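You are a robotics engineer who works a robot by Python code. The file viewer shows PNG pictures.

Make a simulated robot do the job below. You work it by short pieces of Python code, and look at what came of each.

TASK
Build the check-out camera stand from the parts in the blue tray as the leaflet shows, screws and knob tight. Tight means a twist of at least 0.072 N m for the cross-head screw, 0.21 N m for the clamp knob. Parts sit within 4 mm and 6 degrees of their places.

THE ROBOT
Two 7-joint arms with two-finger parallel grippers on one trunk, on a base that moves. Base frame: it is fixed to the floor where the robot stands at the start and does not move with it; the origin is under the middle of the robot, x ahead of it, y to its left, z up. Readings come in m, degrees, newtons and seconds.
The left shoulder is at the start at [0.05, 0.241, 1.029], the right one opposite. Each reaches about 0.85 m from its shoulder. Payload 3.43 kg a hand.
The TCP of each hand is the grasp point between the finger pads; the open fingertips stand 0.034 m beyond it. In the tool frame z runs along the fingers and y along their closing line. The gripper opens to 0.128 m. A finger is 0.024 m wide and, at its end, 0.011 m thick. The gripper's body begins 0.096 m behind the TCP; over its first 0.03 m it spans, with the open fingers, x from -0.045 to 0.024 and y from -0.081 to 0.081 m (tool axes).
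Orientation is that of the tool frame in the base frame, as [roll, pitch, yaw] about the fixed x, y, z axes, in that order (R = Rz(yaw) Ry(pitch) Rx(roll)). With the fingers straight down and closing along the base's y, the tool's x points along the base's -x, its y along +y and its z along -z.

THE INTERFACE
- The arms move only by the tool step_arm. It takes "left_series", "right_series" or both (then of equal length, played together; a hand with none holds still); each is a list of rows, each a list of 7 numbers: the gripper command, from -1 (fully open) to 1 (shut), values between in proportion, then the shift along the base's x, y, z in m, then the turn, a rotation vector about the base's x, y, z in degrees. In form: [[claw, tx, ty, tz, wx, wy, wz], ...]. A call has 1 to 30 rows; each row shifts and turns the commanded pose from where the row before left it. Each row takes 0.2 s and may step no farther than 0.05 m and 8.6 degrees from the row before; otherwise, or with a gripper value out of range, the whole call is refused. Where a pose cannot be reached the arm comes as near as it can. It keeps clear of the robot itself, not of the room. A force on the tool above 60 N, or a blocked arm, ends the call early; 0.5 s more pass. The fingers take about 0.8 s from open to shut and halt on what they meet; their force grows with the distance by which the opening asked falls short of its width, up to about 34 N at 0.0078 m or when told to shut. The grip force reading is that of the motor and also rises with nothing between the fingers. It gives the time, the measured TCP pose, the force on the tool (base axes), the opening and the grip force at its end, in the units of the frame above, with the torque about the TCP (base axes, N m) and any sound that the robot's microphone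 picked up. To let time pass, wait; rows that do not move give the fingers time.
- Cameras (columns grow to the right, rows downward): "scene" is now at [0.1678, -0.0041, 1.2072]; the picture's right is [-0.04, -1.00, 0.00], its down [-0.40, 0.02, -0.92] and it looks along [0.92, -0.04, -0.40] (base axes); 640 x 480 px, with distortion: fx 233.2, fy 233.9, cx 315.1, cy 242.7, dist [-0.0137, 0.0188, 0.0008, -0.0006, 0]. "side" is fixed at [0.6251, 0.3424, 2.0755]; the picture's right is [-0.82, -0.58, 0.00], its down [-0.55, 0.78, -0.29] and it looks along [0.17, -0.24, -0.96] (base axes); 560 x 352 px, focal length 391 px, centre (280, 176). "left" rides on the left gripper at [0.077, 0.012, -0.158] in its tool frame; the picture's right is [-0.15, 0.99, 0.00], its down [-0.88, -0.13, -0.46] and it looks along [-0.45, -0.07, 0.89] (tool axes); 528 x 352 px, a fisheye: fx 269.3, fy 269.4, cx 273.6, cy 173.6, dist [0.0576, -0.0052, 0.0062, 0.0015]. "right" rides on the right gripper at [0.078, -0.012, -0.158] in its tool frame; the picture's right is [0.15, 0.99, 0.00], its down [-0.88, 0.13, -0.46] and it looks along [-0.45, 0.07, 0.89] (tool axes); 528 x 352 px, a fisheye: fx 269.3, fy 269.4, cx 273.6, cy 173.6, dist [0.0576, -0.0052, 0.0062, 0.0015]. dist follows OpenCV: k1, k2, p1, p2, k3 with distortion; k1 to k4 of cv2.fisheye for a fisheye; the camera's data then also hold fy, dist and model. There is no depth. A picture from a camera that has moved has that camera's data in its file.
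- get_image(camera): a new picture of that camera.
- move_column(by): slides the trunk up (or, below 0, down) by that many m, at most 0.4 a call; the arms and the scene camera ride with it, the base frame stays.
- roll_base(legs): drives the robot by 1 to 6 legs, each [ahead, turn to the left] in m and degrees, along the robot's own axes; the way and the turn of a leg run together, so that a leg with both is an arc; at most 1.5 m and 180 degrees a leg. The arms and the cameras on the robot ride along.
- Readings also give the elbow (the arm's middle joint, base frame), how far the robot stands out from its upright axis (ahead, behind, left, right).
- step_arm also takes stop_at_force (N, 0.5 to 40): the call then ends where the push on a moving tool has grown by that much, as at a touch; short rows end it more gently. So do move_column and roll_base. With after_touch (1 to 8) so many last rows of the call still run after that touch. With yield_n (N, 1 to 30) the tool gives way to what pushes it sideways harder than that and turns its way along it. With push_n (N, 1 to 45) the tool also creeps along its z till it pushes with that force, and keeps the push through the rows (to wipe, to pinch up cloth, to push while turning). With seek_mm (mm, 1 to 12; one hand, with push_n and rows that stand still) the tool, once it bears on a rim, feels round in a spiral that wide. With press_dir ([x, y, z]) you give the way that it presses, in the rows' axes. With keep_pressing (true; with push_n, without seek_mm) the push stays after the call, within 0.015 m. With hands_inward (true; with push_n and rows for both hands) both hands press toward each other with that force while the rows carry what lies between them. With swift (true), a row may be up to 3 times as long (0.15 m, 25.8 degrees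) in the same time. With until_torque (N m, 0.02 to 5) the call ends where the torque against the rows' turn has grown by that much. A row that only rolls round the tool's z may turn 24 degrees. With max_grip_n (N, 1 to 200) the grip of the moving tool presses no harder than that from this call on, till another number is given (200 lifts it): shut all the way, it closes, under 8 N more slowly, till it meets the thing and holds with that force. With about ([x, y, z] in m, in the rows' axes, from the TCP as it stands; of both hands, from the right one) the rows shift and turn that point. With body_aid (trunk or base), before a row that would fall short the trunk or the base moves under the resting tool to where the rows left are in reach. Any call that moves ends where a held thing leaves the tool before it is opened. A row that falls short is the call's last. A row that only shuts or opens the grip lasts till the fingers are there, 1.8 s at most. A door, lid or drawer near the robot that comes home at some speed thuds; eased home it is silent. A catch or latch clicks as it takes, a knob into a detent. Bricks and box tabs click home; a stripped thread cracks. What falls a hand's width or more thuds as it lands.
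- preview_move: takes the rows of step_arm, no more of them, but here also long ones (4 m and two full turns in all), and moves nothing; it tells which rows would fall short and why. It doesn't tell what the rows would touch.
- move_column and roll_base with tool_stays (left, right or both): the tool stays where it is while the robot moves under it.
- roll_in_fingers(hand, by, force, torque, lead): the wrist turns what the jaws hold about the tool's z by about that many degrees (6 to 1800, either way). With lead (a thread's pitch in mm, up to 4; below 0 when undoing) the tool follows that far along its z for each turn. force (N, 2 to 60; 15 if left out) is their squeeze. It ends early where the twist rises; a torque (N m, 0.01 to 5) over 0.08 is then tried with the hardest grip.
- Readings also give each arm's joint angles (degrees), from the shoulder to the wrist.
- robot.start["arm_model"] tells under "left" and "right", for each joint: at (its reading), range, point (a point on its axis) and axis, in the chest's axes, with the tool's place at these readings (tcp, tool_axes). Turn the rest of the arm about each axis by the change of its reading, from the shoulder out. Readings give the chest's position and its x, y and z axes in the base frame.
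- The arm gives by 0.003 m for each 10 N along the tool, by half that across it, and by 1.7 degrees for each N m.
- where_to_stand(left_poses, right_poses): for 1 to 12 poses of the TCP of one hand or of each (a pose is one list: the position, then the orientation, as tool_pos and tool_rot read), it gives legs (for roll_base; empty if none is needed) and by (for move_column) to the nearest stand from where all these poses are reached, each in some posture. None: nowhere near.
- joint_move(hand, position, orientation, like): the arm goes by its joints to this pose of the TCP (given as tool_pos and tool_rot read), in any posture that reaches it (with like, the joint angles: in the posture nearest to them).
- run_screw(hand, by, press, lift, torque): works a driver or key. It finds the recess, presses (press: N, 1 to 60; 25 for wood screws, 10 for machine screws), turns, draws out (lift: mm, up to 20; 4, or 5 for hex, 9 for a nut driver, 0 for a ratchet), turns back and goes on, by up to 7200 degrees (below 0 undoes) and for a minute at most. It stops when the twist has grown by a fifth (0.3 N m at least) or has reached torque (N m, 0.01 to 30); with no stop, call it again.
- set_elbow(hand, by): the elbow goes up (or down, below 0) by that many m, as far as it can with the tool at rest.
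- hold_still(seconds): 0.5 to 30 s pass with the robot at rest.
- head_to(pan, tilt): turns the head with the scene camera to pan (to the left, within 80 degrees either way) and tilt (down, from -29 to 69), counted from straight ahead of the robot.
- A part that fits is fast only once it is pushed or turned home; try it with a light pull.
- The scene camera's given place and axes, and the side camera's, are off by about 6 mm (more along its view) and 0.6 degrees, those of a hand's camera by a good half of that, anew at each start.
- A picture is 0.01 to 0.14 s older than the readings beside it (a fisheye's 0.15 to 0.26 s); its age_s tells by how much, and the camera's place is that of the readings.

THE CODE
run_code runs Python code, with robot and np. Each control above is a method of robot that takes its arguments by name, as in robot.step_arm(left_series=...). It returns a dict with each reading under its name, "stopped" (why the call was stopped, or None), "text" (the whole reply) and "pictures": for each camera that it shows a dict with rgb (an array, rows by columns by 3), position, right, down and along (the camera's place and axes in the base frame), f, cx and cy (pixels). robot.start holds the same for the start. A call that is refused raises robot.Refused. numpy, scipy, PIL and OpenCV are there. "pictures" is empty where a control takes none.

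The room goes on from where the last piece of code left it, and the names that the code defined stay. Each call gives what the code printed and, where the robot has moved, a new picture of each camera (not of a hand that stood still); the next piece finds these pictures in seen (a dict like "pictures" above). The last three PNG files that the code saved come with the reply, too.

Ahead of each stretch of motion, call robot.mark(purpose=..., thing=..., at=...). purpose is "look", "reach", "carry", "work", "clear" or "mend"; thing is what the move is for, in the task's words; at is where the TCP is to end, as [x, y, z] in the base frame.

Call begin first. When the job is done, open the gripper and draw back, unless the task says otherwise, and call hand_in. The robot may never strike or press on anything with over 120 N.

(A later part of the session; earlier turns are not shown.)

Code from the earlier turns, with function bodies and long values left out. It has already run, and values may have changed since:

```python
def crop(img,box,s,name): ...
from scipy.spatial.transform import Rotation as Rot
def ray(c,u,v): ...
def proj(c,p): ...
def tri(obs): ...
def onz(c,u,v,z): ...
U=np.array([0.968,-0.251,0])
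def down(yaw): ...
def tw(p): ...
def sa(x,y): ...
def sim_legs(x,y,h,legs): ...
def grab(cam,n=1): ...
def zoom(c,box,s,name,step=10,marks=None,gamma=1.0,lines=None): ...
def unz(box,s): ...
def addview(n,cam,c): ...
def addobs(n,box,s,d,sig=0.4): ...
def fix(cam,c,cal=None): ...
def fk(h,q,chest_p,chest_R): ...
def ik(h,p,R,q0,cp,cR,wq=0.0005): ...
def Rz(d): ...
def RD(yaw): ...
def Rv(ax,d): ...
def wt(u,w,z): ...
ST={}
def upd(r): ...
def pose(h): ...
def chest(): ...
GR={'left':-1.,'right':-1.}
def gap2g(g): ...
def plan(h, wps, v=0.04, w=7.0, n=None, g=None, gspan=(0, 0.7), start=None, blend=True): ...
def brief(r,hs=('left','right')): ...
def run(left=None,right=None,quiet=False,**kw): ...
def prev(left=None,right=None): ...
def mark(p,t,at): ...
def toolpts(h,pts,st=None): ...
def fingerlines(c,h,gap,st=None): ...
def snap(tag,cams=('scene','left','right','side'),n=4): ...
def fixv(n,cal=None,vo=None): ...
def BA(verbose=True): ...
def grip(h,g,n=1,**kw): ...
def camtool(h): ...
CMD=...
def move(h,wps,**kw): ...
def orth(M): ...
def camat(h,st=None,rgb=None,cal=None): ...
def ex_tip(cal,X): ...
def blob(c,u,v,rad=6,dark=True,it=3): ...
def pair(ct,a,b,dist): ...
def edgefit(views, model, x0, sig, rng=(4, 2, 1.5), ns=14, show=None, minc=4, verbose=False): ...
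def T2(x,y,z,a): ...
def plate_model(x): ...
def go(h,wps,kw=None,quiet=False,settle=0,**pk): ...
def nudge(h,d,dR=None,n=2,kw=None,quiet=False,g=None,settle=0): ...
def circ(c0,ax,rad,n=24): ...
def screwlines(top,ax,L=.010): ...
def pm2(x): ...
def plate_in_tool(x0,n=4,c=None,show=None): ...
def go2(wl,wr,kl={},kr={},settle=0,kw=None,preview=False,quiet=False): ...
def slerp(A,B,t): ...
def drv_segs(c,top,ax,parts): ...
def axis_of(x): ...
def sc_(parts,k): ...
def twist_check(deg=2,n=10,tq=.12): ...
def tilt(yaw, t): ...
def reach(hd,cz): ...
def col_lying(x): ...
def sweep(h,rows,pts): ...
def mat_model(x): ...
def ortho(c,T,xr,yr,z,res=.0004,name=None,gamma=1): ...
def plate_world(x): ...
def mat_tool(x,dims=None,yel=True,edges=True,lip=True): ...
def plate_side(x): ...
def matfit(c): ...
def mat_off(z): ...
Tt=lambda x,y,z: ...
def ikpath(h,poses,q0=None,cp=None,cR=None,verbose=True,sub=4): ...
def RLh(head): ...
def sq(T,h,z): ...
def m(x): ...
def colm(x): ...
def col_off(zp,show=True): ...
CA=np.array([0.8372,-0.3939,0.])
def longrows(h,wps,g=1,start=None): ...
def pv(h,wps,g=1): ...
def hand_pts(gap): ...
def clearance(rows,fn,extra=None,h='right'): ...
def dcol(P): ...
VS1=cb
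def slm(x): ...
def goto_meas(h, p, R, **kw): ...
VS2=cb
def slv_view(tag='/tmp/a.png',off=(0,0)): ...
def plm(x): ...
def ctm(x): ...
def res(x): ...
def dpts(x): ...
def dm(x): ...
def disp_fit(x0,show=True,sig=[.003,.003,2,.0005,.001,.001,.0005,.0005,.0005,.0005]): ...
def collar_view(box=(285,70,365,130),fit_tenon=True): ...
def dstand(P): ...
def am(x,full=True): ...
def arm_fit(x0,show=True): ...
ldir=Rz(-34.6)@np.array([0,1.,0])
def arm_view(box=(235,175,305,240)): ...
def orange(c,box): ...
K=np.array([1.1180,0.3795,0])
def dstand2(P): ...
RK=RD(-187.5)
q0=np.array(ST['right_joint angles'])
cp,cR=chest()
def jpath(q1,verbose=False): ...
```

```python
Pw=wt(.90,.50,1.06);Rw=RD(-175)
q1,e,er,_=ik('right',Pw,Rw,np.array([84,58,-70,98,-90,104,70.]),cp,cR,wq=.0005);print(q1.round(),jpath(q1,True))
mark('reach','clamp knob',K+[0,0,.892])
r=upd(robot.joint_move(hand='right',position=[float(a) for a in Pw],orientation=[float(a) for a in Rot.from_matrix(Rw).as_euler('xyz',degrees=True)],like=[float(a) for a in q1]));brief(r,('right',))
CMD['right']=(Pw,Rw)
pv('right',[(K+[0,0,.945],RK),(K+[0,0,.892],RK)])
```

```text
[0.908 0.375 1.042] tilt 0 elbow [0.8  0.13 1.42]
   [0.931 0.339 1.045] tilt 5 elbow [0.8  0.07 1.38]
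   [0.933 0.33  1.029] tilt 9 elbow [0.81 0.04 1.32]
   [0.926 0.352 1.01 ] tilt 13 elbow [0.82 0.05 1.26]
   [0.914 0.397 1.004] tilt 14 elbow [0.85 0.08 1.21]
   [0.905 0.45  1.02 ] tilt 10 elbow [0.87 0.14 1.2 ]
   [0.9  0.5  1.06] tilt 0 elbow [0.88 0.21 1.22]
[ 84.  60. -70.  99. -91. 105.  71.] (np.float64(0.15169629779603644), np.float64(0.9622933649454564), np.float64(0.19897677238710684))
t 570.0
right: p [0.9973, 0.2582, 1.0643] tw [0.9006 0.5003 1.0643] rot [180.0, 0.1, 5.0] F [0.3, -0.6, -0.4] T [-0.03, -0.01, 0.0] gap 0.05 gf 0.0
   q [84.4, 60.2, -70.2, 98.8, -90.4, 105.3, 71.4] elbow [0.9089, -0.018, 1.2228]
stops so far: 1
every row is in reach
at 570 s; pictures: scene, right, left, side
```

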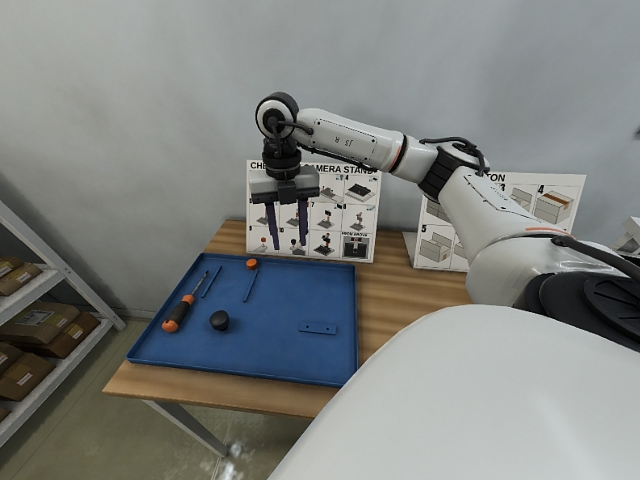

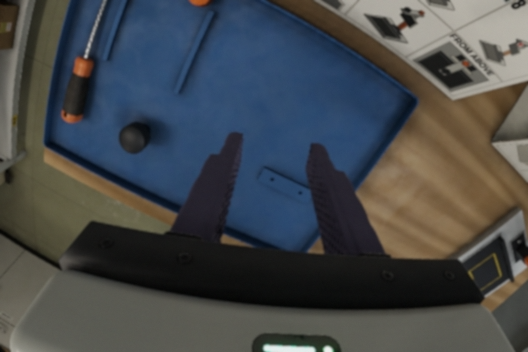

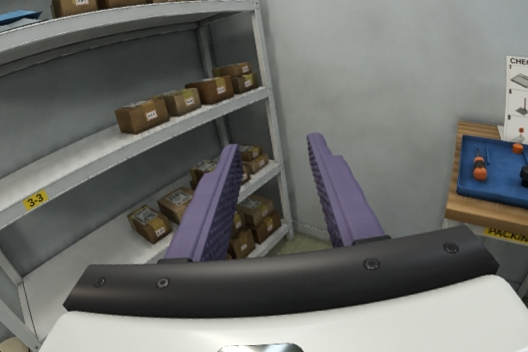

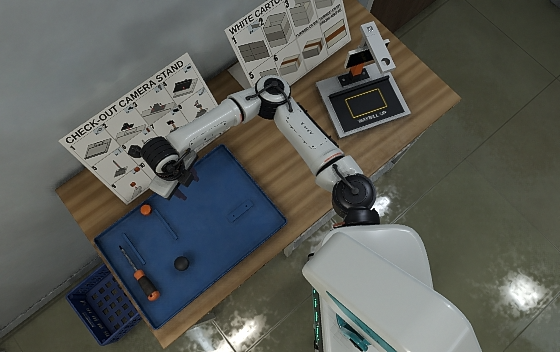

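```python
r=go('right',[(K+[0,0,.935],RK)],n=9,g=gap2g(.046),settle=3)
c=grab('right',8);VK1=camat('right',st=pose('right'),rgb=c['rgb'])
zoom(c,(215,70,345,200),8,'/tmp/a.png',gamma=.7)
```

```text
t 573.0
right: p [1.1161, 0.3791, 0.9406] tw [0.9852 0.6471 0.9406] rot [-179.9, -0.1, -7.6] F [0.0, -0.2, 0.2] T [0.0, 0.0, 0.01] gap 0.0471 gf 0.1
   q [80.2, 27.0, -77.9, 40.8, -101.5, 88.2, 58.9] elbow [0.9125, 0.1589, 1.1897]
right joints allow a turn about the tool's z of: [110.0, -230.0]
stops so far: 1
at 573 s; pictures: scene, right, side, a.png
```

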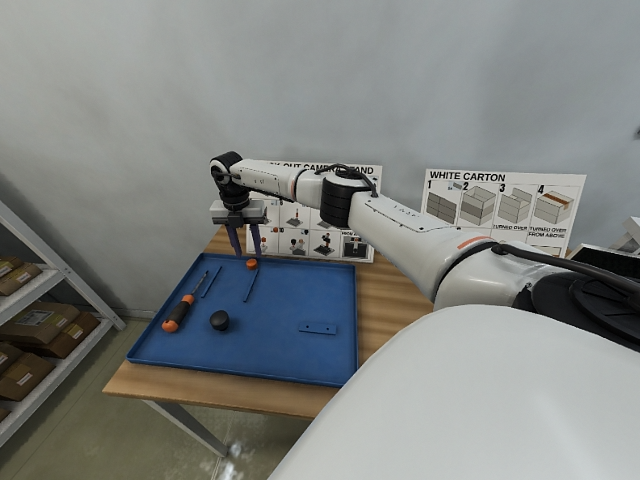

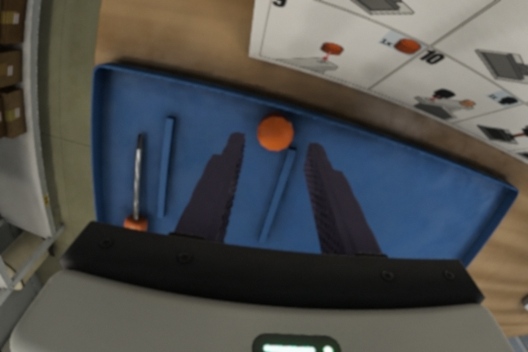

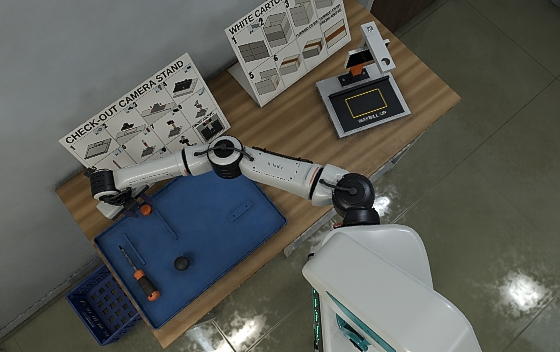

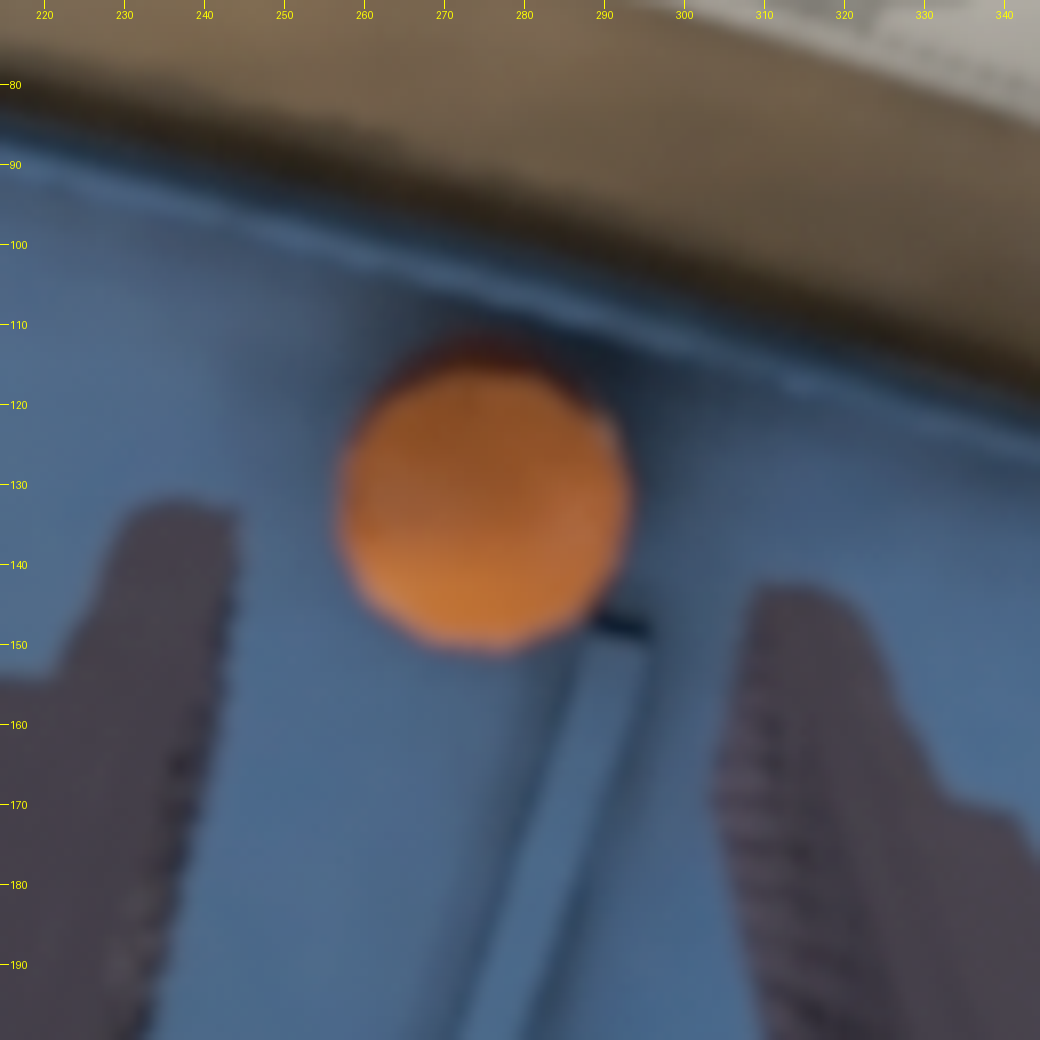

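```python
def ringm(x,n=12):
    cc=[np.array([x[0]+x[3]*np.cos(a),x[1]+x[3]*np.sin(a),x[2]]) for a in np.radians(x[4])+np.linspace(0,2*np.pi,n+1)]
    return [(cc[k],cc[k+1]) for k in range(n)]
xk=edgefit([VK1,VS1,VS2],ringm,[1.1175,.3795,.873,.016,-14.5],[.003,.003,.004,.002,10],rng=(3,2,1.5),ns=5,show={0:((245,100,305,160),12,'/tmp/a.png',.8),2:((335,130,395,190),12,'/tmp/b.png',.8)},verbose=True);print(xk)
xk1=edgefit([VK1],ringm,xk,[.003,.003,.0001,.001,10],rng=(2,1.5),ns=5);print(xk1)
p,R=pose('right')
for nm,uv,z in(('rib top l',(287.5,148),.861),('rib top r',(295.5,150),.861),('rib base',(292,146),.856),('wall top inner',(290,112),.872),('wall top inner',(250,101),.872),('knob base',(275,111.5),.856)):
    print(nm,R.T@(onz(VK1,*uv,z)-xk1[:3]))
```

```text
n 179 med px 0.1398681710412288
[  1.1186   0.3792   0.8725   0.0163 -18.7817]
[  1.1186   0.3788   0.8725   0.0163 -19.5213]
rib top l [-0.0162  0.0145  0.0114]
rib top r [-0.017   0.0223  0.0114]
rib base [-0.0154  0.019   0.0164]
wall top inner [0.0211 0.0099 0.0005]
wall top inner [ 0.0258 -0.025   0.0006]
knob base [ 0.0157 -0.0021  0.0165]
at 573 s; pictures: a.png, b.png
```

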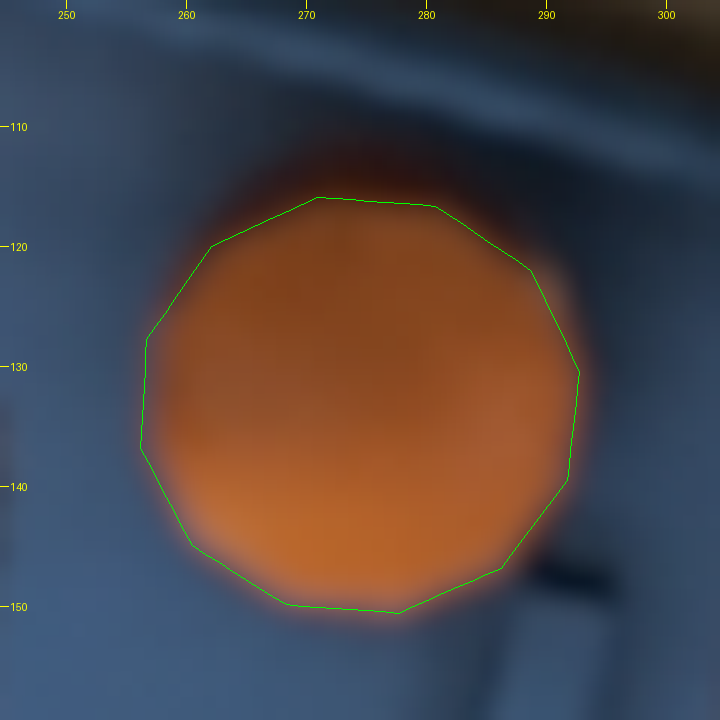

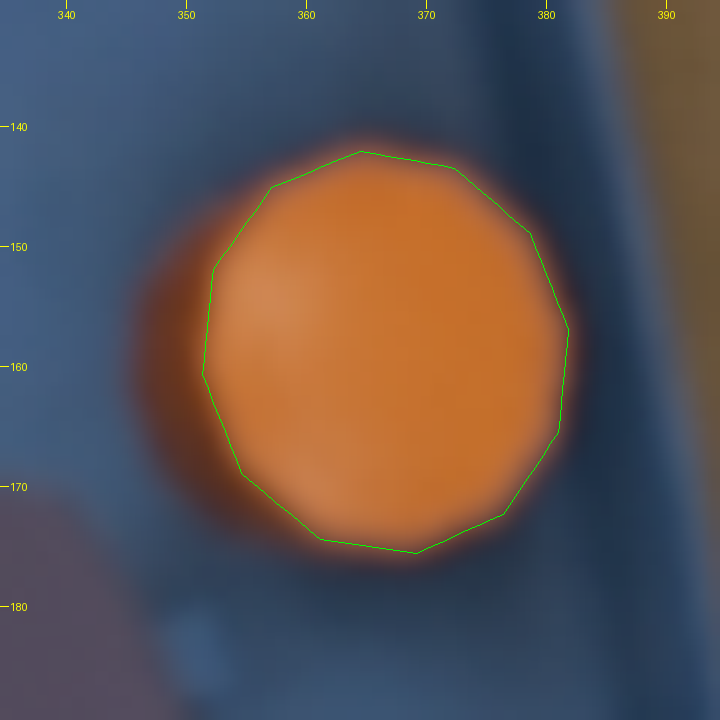

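```python
RK=RD(-185);gK=np.array([1.1186,0.3789,0.8930])
mark('reach','clamp knob',gK)
off=CMD['right'][0]-pose('right')[0]
r=go('right',[(gK+off+[0,0,.025],RK),(gK+off+[0,0,.003],RK)],n=6,g=gap2g(.042),settle=0,kw=dict(stop_at_force=6))
r=run(right=[[GR['right'],0,0,0,0,0,0]]*2)
def knob_fit(x0,z=None,show=True):
    c=grab('right',8);p,R=pose('right');cb=camat('right',st=(p,R),rgb=c['rgb'])
    x=edgefit([cb],ringm,x0,[.003,.003,.0002,.0003,10],rng=(4,2,1.5),ns=5,show={0:((235,115,315,195),9,'/tmp/a.png',.8)} if show else None)
    print(x,'knob top in tool',R.T@(x[:3]-p));return x
xk2=knob_fit(xk1)
```

```text
t 575.2
right: p [1.1203, 0.3803, 0.8945] tw [0.989  0.6493 0.8945] rot [-180.0, 0.1, -5.1] F [-0.5, 0.4, 0.3] T [0.0, 0.0, -0.02] gap 0.0427 gf 0.0
   q [76.8, 23.7, -78.5, 33.5, -101.8, 83.3, 52.7] elbow [0.9032, 0.1741, 1.1717]
right joints allow a turn about the tool's z of: [120.0, -220.0]
stops so far: 1
t 575.7
right: p [1.1204, 0.3803, 0.8949] tw [0.9891 0.6494 0.8949] rot [-179.9, 0.1, -5.1] F [1.0, 0.8, 0.5] T [0.0, 0.03, -0.03] gap 0.0427 gf 0.0
   q [76.8, 23.8, -78.5, 33.6, -101.8, 83.3, 52.8] elbow [0.9032, 0.1741, 1.1717]
right joints allow a turn about the tool's z of: [120.0, -220.0]
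stops so far: 1
[  1.1183   0.3796   0.8725   0.0162 -20.49  ] knob top in tool [-0.002   0.0009  0.0224]
at 576 s; pictures: scene, right, side, a.png
```

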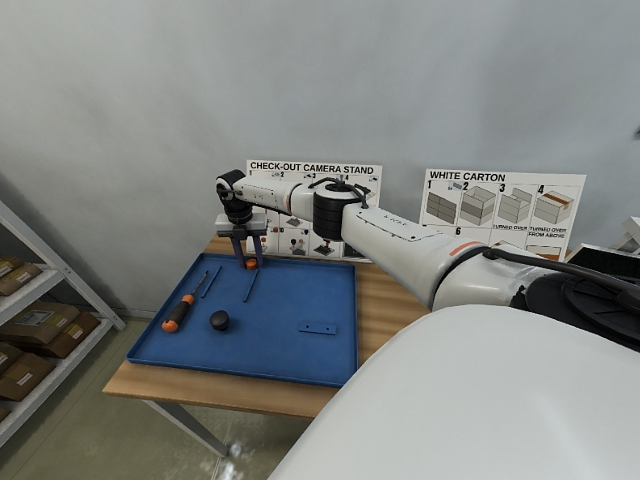

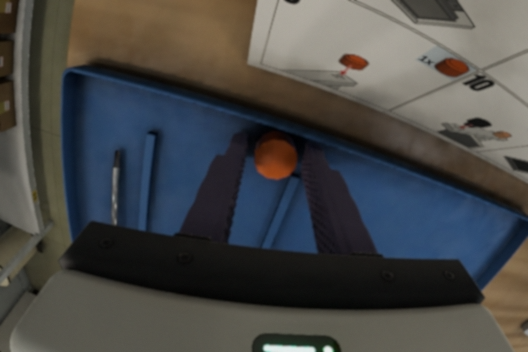

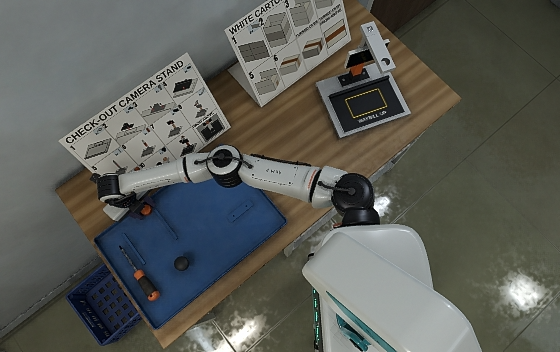

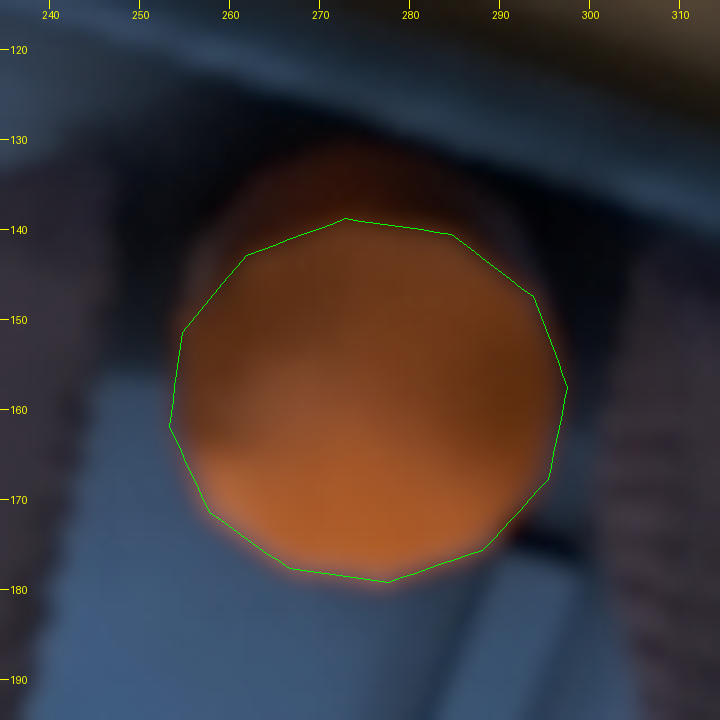

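```python
R=CMD['right'][1]
r=nudge('right',R@np.array([-0.0018,0.0007,0.0015]),n=2,settle=2,quiet=True)
xk2=knob_fit(xk2,show=False)
p,Rm=pose('right');e_=Rm.T@(xk2[:3]-p)
if np.hypot(*e_[:2])<0.0012:
    r=nudge('right',[0,0,0],n=1,g=1,settle=4)
    xk3=knob_fit(xk2)
```

```text
[  1.1182   0.38     0.8725   0.0162 -20.6577] knob top in tool [-0.0008 -0.0001  0.0211]
t 578.2
right: p [1.119, 0.3798, 0.8934] tw [0.9879 0.6485 0.8934] rot [-179.9, 0.1, -5.1] F [-0.4, -0.1, -0.7] T [0.0, -0.02, -0.04] gap 0.0304 gf 34.1
   q [76.6, 24.3, -78.5, 34.6, -101.8, 83.3, 53.3] elbow [0.9063, 0.1722, 1.1724]
right joints allow a turn about the tool's z of: [120.0, -220.0]
stops so far: 1
[  1.1182   0.3795   0.8725   0.0161 -19.8776] knob top in tool [-0.0007  0.0004  0.0209]
at 578 s; pictures: scene, right, side, a.png
```

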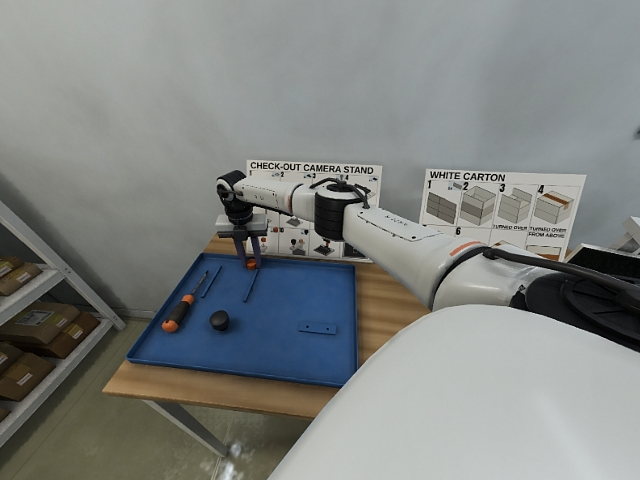

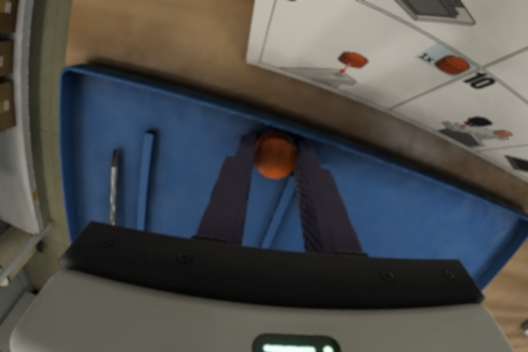

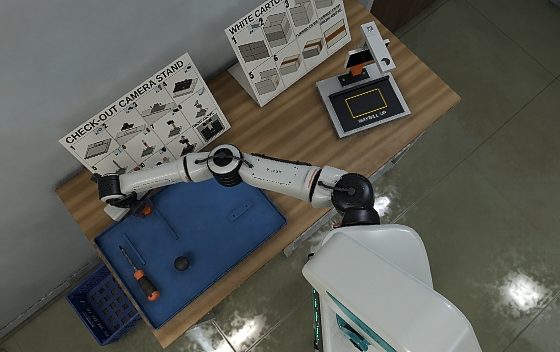

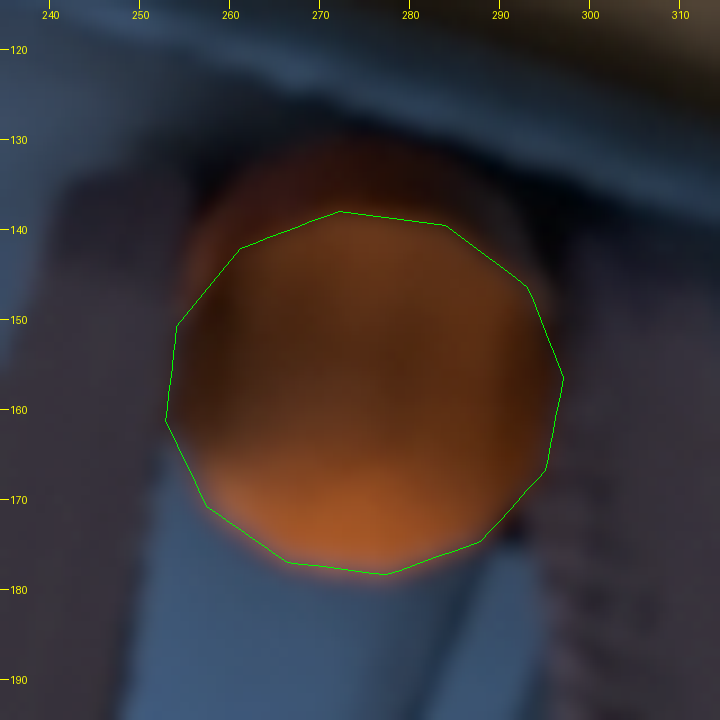

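```python
KT=np.array([-0.0007,0.0004,0.021]);p=CMD['right'][0]
for yw in(-200,-160,-124.6):
    Rk=RD(yw)
    WP=[(p+[0,0,.05]-0.0*U,RK),(np.array([1.0,0.15,1.03]),RD(-185)),(np.array([0.95,-0.10,1.10]),RD((yw-185)/2)),(CA+0.10*ldir+[0,0,1.192],Rk),(CA+[0,0,1.192],Rk),(CA+[0,0,1.17],Rk)]
    pv('right',WP);ikpath('right',[(str(i),)+w for i,w in enumerate(WP)])
```

```text
every row is in reach
0 [  80.   26.  -78.   39. -101.   88.   55.] err 0.0000 0.0 margin 27 (J6) elbow tw [0.84 0.38 1.19]
1 [ 80.  80. -72. 108. -89.  98.  70.] err 0.0000 0.0 margin 17 (J6) elbow tw [0.86 0.11 1.23]
2 [ 85. 118. -68. 107. -82. 106.  41.] err 0.0000 0.0 margin 9 (J6) elbow tw [ 0.72 -0.04  1.25]
3 [ 72. 129. -53.  71. -86. 115.   5.] err 0.0000 0.0 margin 0 (J6) elbow tw [ 0.67 -0.06  1.3 ]
4 [ 71. 132. -55.  55. -90. 114. -15.] err 0.0000 0.0 margin 1 (J6) elbow tw [ 0.66 -0.06  1.31]
5 [ 75. 133. -59.  59. -91. 112. -13.] err 0.0000 0.0 margin 3 (J6) elbow tw [ 0.65 -0.06  1.29]
every row is in reach
0 [  80.   26.  -78.   39. -101.   88.   55.] err 0.0000 0.0 margin 27 (J6) elbow tw [0.84 0.38 1.19]
1 [ 80.  80. -72. 108. -89.  98.  70.] err 0.0000 0.0 margin 17 (J6) elbow tw [0.86 0.11 1.23]
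2 [ 86. 118. -68. 107. -83. 106.  21.] err 0.0000 0.0 margin 9 (J6) elbow tw [ 0.72 -0.04  1.25]
3 [ 72. 129. -53.  71. -86. 115. -35.] err 0.0000 0.0 margin 0 (J6) elbow tw [ 0.67 -0.06  1.3 ]
4 [ 71. 132. -55.  55. -90. 114. -55.] err 0.0000 0.0 margin 1 (J6) elbow tw [ 0.66 -0.06  1.31]
5 [ 75. 133. -59.  59. -91. 112. -53.] err 0.0000 0.0 margin 3 (J6) elbow tw [ 0.65 -0.06  1.3 ]
every row is in reach
0 [  80.   26.  -78.   39. -101.   88.   55.] err 0.0000 0.0 margin 27 (J6) elbow tw [0.84 0.38 1.19]
1 [ 80.  80. -72. 108. -89.  98.  70.] err 0.0000 0.0 margin 17 (J6) elbow tw [0.86 0.11 1.23]
2 [ 86. 118. -69. 107. -83. 106.   4.] err 0.0000 0.0 margin 9 (J6) elbow tw [ 0.72 -0.04  1.25]
3 [ 72. 129. -53.  71. -86. 115. -70.] err 0.0000 0.0 margin 0 (J6) elbow tw [ 0.67 -0.06  1.3 ]
4 [ 71. 132. -55.  55. -90. 114. -90.] err 0.0000 0.0 margin 1 (J6) elbow tw [ 0.66 -0.06  1.31]
5 [ 75. 133. -59.  59. -91. 112. -89.] err 0.0000 0.0 margin 3 (J6) elbow tw [ 0.65 -0.06  1.3 ]
at 578 s; pictures: scene, side
```

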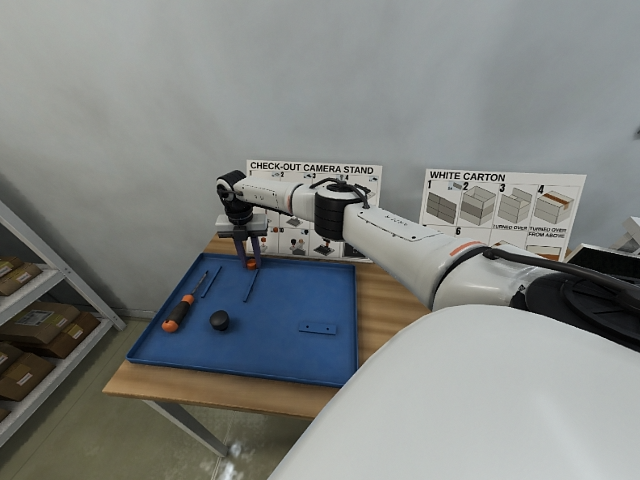

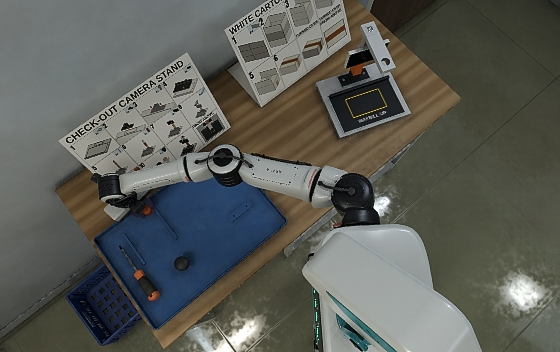

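```python
Rk=RD(-90);topK=CA+[0,0,1.193]-Rk@(KT*[1,1,0])
w2=[(p+[0,0,.05]-0.005*U,RK),(np.array([1.0,0.15,1.03]),RD(-175)),(np.array([0.95,-0.10,1.10]),RD(-140)),(CA+0.10*ldir+[0,0,1.195],RD(-100)),(topK,Rk)]
rows=move('right',w2,n=27);print(clearance(rows,dstand2,circ([0,0,.0375],[0,0,1],.016,9))[-10:],np.linalg.norm(np.array(rows)[:,4:],axis=1).max(),np.linalg.norm(np.array(rows)[:,1:4],axis=1).max())
t_=robot.preview_move(right_series=rows)['text'];print(t_)
if 'every row' in t_:
    mark('carry','clamp knob',CA+[0,0,1.182])
    r=go('right',w2,n=27,settle=3)
    c=grab('right',8);zoom(c,(170,40,390,250),5,'/tmp/a.png',gamma=.7)
```

```text
[0.168, 0.133, 0.104, 0.087, 0.067, 0.038, 0.018, 0.014, 0.014, 0.014] 7.1809215789446466 0.04283479137427945
every row is in reach
t 584.3
right: p [0.8392, -0.3922, 1.1982] tw [ 0.9108 -0.169   1.1982] rot [-179.7, 0.1, 90.0] F [-0.4, -0.4, 0.3] T [0.01, -0.01, -0.04] gap 0.0304 gf 34.0
   q [61.8, 135.6, -61.5, 55.4, -77.9, 107.6, -125.0] elbow [0.6198, -0.2123, 1.3407]
right joints allow a turn about the tool's z of: [340.0, -40.0]
stops so far: 1
at 584 s; pictures: scene, right, side, a.png
```

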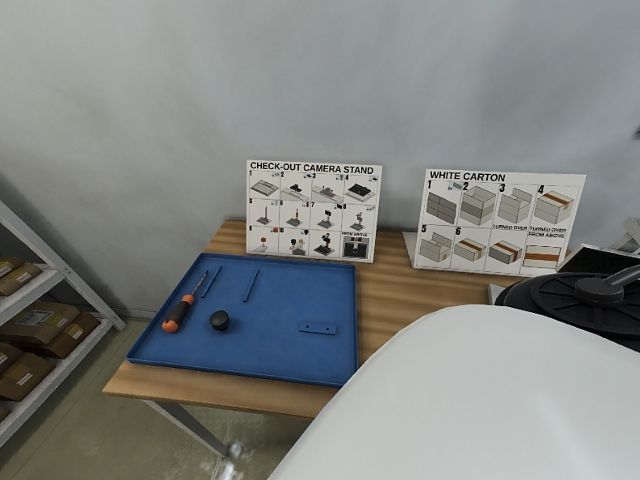

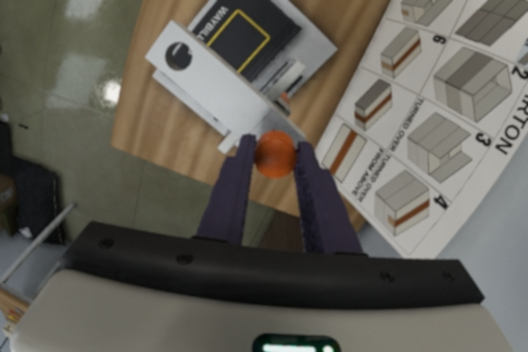

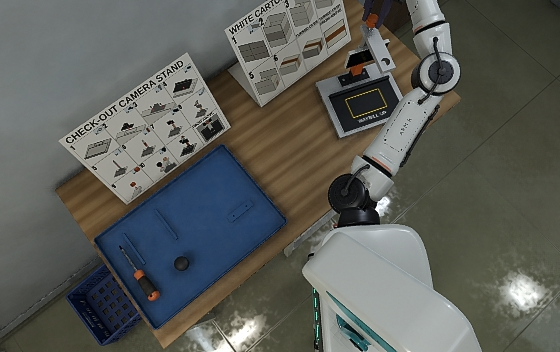

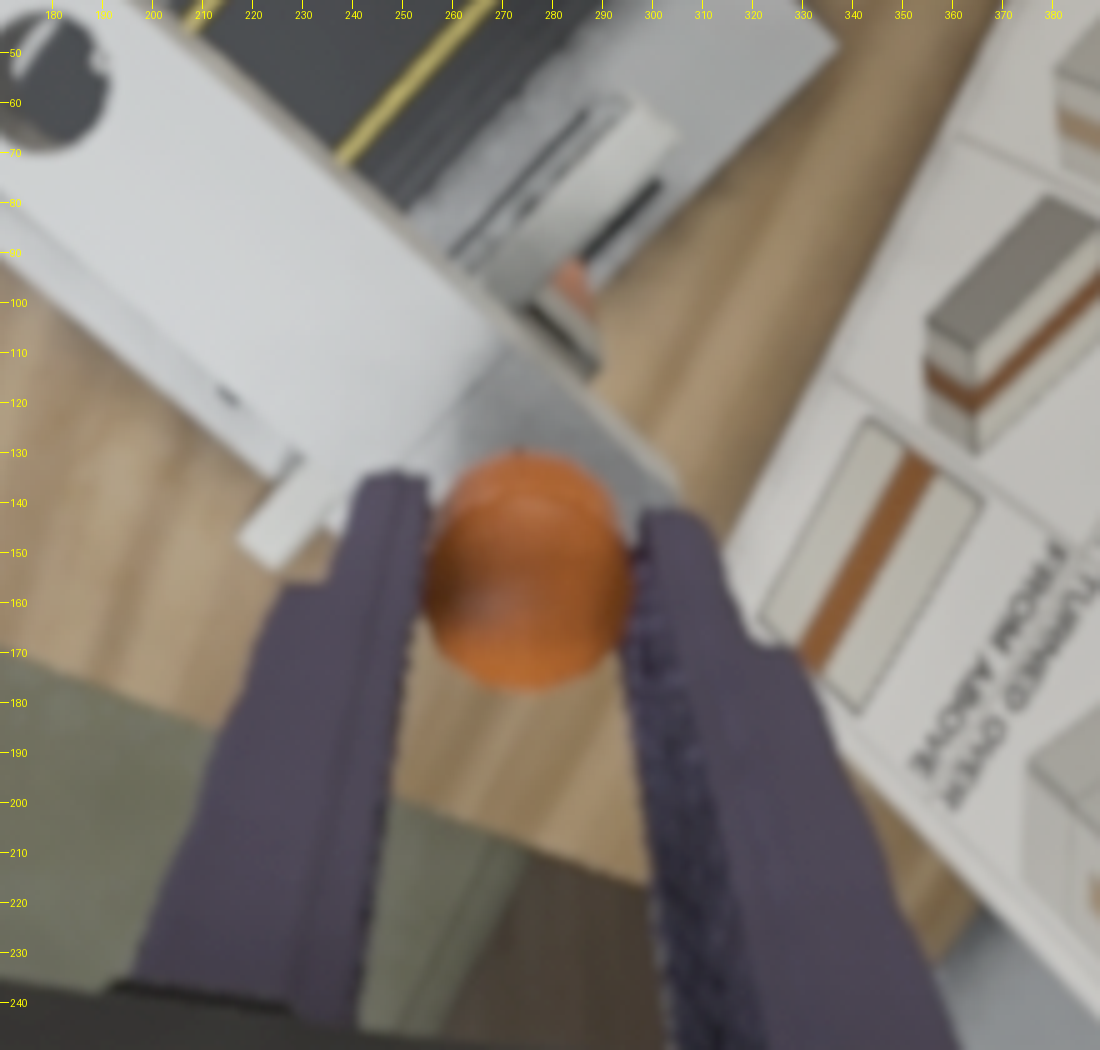

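```python
from scipy.spatial.transform import Rotation as Rot
def am3(x):
    R_=Rz(x[3])@Rv([0,1,0],x[4]);o=np.array(x[:3]);T=lambda a,b,c=0:o+R_@np.array([a,b,c])
    hw=.0199;e1=.134
    S=[(T(.035,-hw),T(e1,-hw)),(T(.04,hw),T(e1,hw)),(T(e1,-hw),T(e1,hw)),(T(-.012,-hw),T(.015,-hw)),(T(.05,-hw,-.018),T(.12,-hw,-.018))]
    cc=[T(.109+.0122*np.cos(a),.0122*np.sin(a)) for a in np.linspace(0,2*np.pi,9)];S+=[(cc[k],cc[k+1]) for k in range(8)]
    return S,T
def stud_fit(x0=None,box=(135,10,325,190)):
    c=grab('right',10);p,R=pose('right');cb=camat('right',st=(p,R),rgb=c['rgb'])
    x0=x0 if x0 is not None else [CA[0],CA[1],1.132,145.5,0.5]
    x=edgefit([cb],lambda x:am3(x)[0],x0,[.003,.003,.0015,1.5,1],rng=(2.5,1.5),ns=10,verbose=True)
    S,T=am3(x);L=[proj(cb,np.linspace(a,b,5)) for a,b in S+[(T(.02,-.02),T(.02,.02))]+sq(T,.0072,0)]
    xk=edgefit([cb],ringm,list(p+R@KT)+[.0161,ST['right_tool_rot'][2]-15],[.002,.002,.0002,.0003,5],rng=(2,1.5),ns=5)
    L+=[proj(cb,np.linspace(a,b,2)) for a,b in ringm(xk)]
    zoom(c,box,1100/(box[2]-box[0]),'/tmp/a.png',gamma=1,lines=L)
    print('part',x,'knob top',xk[:3],'in tool',R.T@(xk[:3]-p));return x,xk,cb
xp_,xk_,VKS=stud_fit()
zoom(VKS,(235,95,320,165),13,'/tmp/b.png')
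```

```text
n 118 med px 0.24414100660782564
part [  0.8383  -0.3959   1.1278 144.3971  -1.6717] knob top [ 0.8393 -0.3928  1.1772] in tool [-0.0006  0.0003  0.021 ]
at 584 s; pictures: a.png, b.png
```

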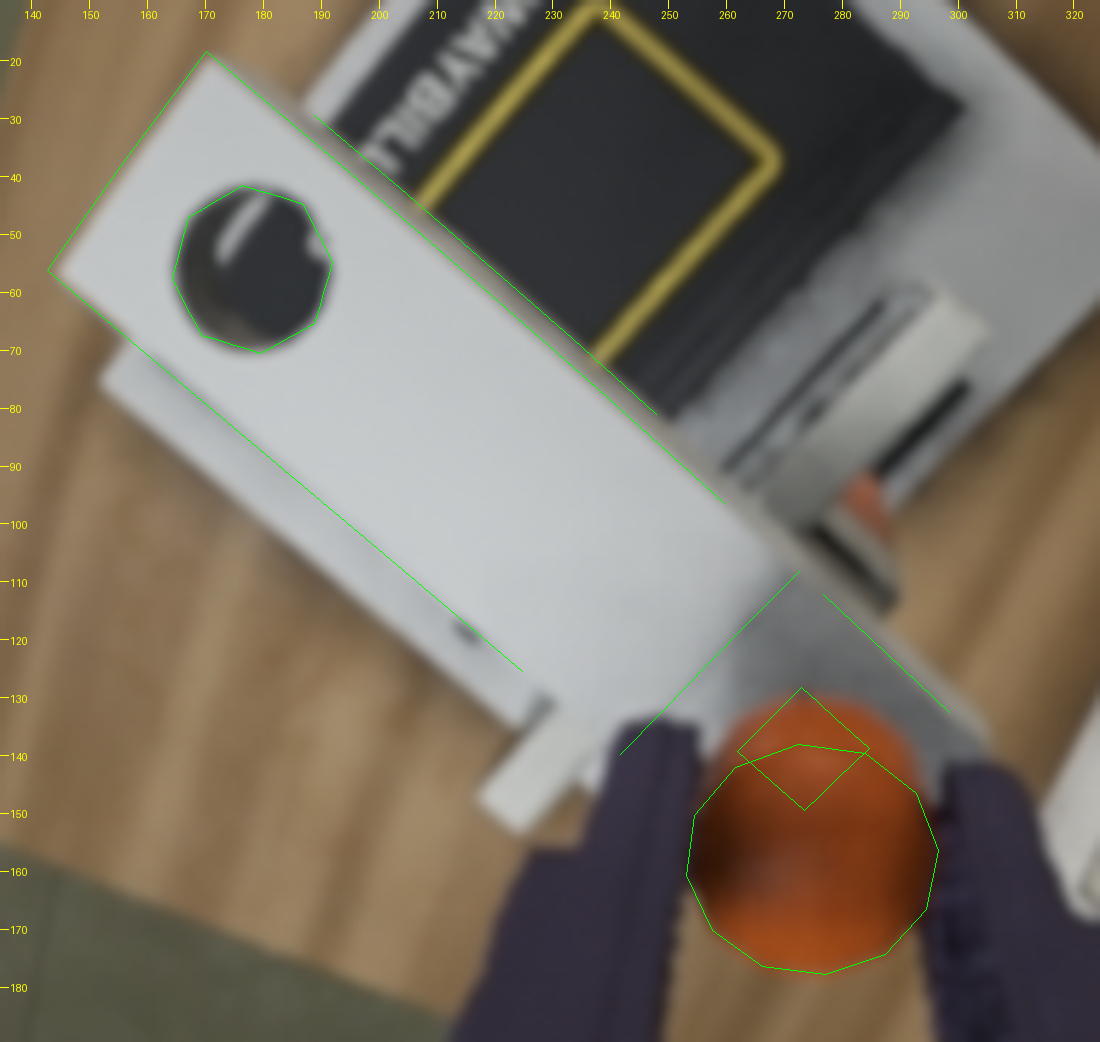

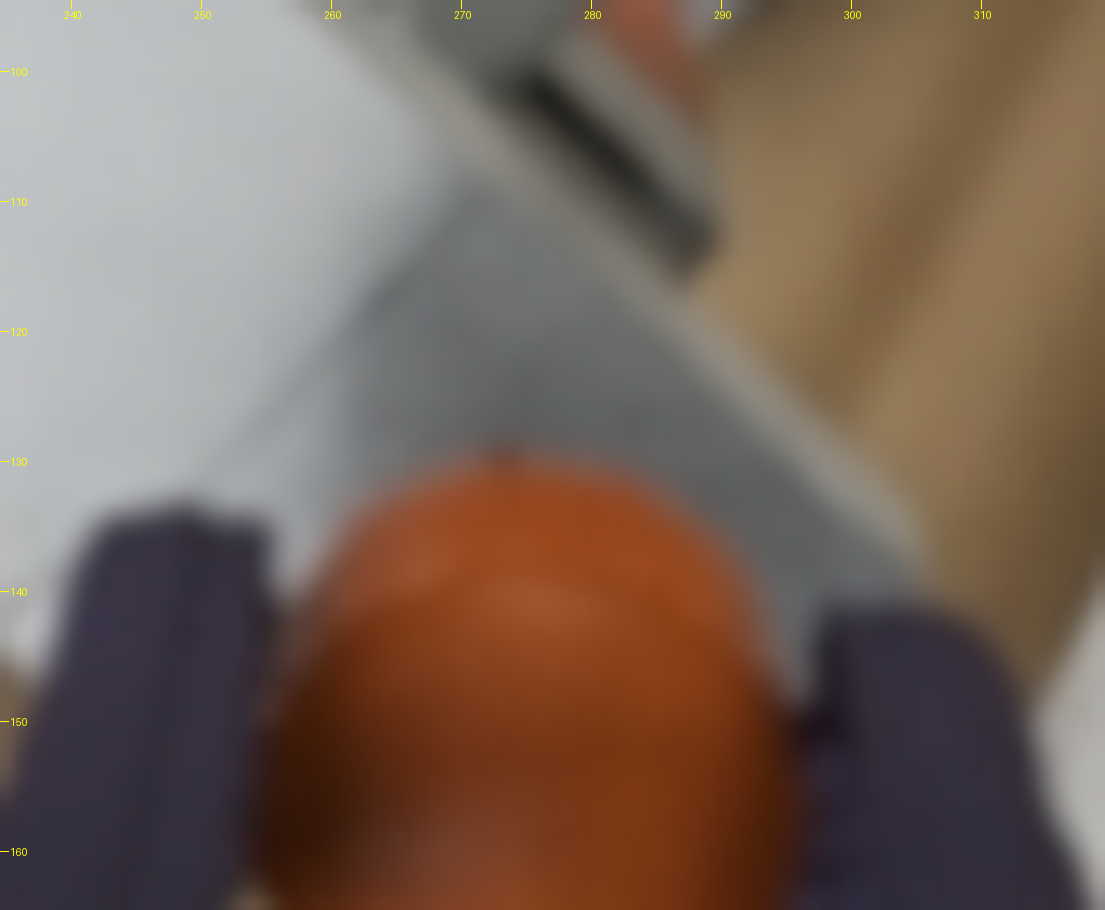

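```python
Ra=Rz(145.0)
for z in(1.130,1.132):
    for nm,uv,loc in(('hole corner',(273.3,129.5),(.0074,-.0074)),('seam',(272,108.3),(.02,-.02)),('corner',(305.5,139.5),(-.02,-.02)),('round',(178.2,55.8),(.109,0)),('tip l',(170.3,18.5),(.134,-.02)),('tip r',(143,56),(.134,.02))):
        print(z,nm,(onz(VKS,*uv,z)-Ra@np.array([*loc,0]))[:2])
```

```text
1.13 hole corner [ 0.8389 -0.3966]
1.13 seam [ 0.8381 -0.3956]
1.13 corner [ 0.8388 -0.3961]
1.13 round [ 0.8389 -0.3947]
1.13 tip l [ 0.8388 -0.3949]
1.13 tip r [ 0.8386 -0.3945]
1.132 hole corner [ 0.8388 -0.396 ]
1.132 seam [ 0.8381 -0.3951]
1.132 corner [ 0.8384 -0.3955]
1.132 round [ 0.8396 -0.3946]
1.132 tip l [ 0.8395 -0.395 ]
1.132 tip r [ 0.8395 -0.3943]
at 584 s; pictures: none, as the robot has not moved
```

```python
r=nudge('right',[-0.0008,-0.0027,-0.013],n=3,settle=3)
xp_,xk_,VKS=stud_fit([.8385,-.3955,1.131,145,0])
zoom(VKS,(235,95,320,165),13,'/tmp/b.png')
```

```text
t 585.6
right: p [0.8366, -0.3945, 1.1843] tw [ 0.9088 -0.1719  1.1843] rot [179.8, 0.1, 89.8] F [-0.2, 0.5, -0.7] T [0.0, 0.01, -0.01] gap 0.0304 gf 34.0
   q [64.0, 136.1, -63.5, 56.8, -78.3, 106.1, -124.8] elbow [0.6093, -0.2144, 1.3343]
right joints allow a turn about the tool's z of: [340.0, -40.0]
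stops so far: 1
n 118 med px 0.2716689323426653
part [  0.838   -0.3947   1.1303 144.6254   0.2684] knob top [ 0.8369 -0.395   1.1633] in tool [-0.0004  0.0003  0.021 ]
at 586 s; pictures: scene, right, side, a.png, b.png
```

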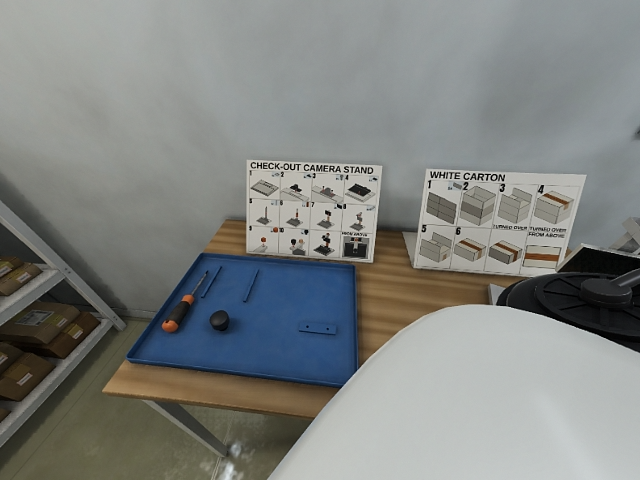

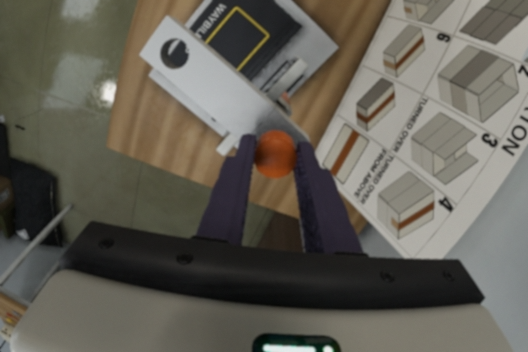

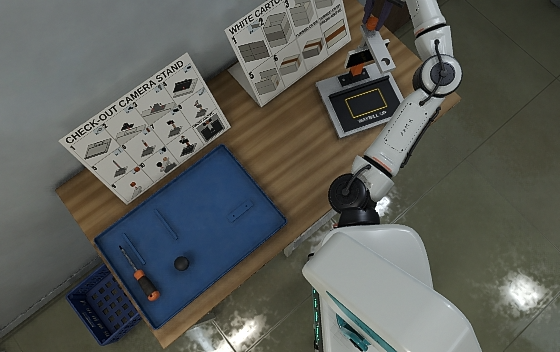

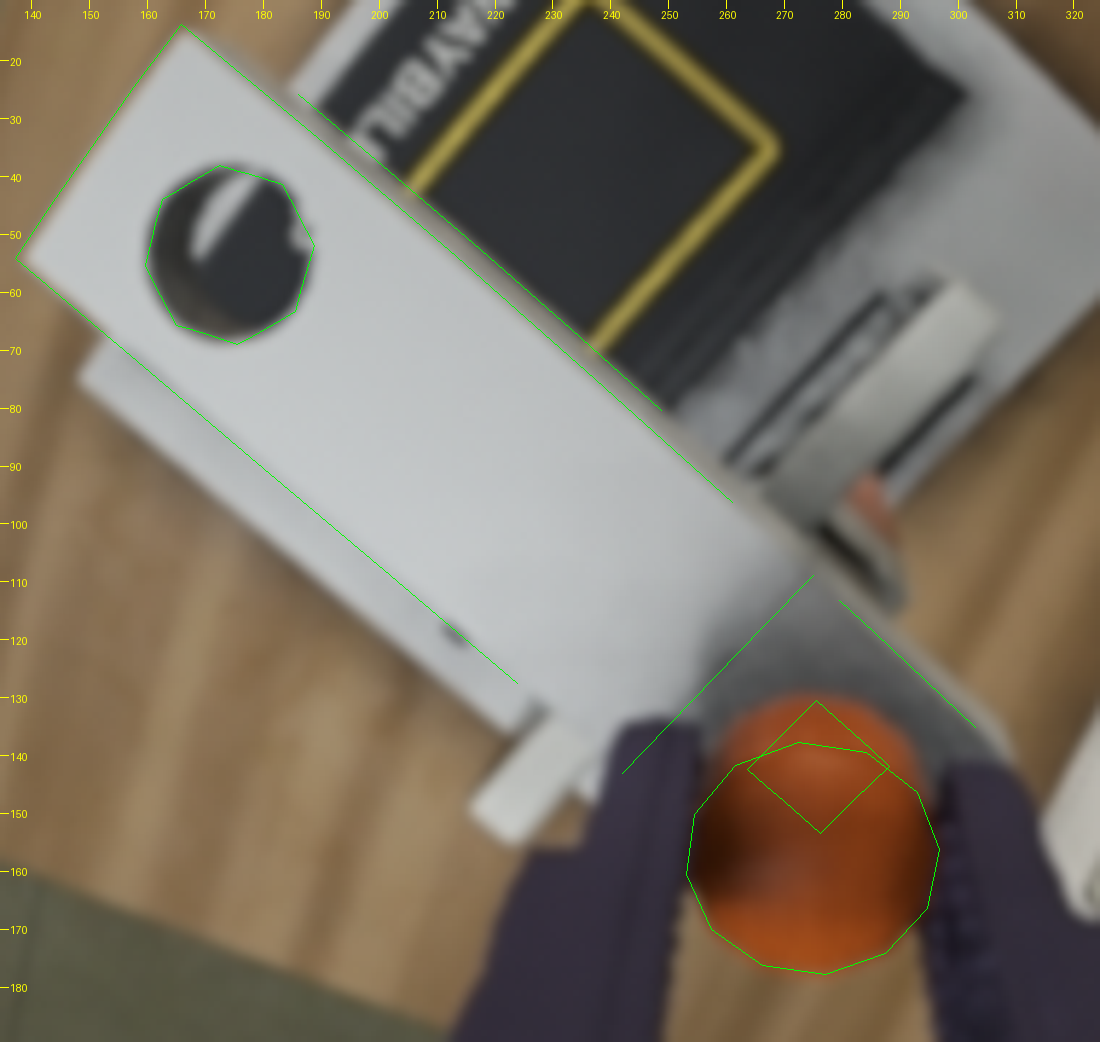

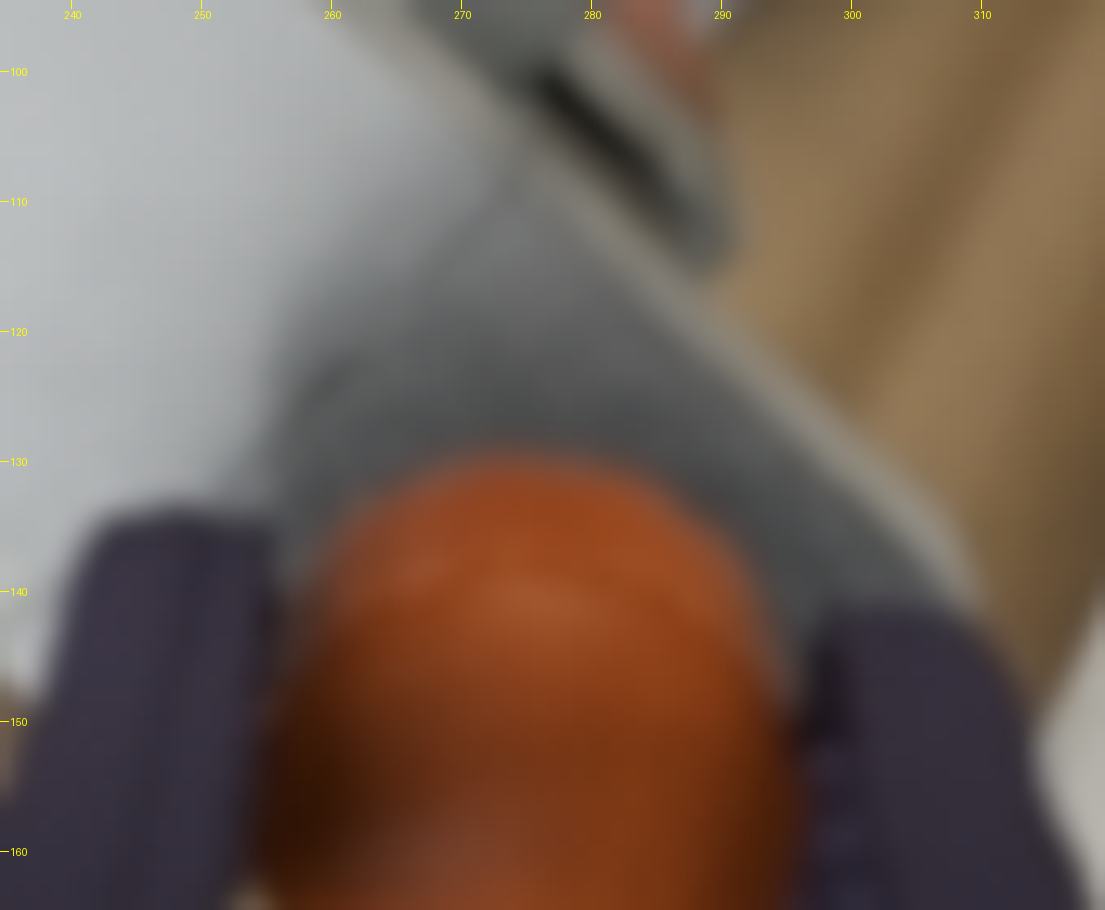

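```python
p,R=CMD['right'];d=np.array([0.0011,0.0002,0])
r=go('right',[(p+d+[0,0,-.0015],R),(p+d+[0,0,-.016],R)],n=10,kw=dict(stop_at_force=5))
xp_,xk_,VKS=stud_fit([.838,-.3947,1.131,145,0])
```

```text
t 587.1
right: p [0.8357, -0.3956, 1.1843] tw [ 0.9083 -0.1732  1.1843] rot [179.9, 0.1, 89.8] F [-0.6, 0.3, -1.1] T [0.02, -0.03, 0.01] gap 0.0304 gf 34.3
   q [64.0, 135.9, -63.8, 56.7, -78.3, 105.9, -124.9] elbow [0.6112, -0.2127, 1.3352]
right joints allow a turn about the tool's z of: [340.0, -40.0]
stops so far: 1
stopped in row 5 (right hand): the force on the tool changed by as much as was asked; the commanded pose now lies on the row's line, as far along as the tool got
n 122 med px 0.3245451702602327
part [  0.836   -0.3949   1.1305 144.5635  -0.2753] knob top [ 0.8359 -0.3961  1.1633] in tool [-0.0004  0.0002  0.021 ]
at 587 s; pictures: scene, left, side, a.png
```

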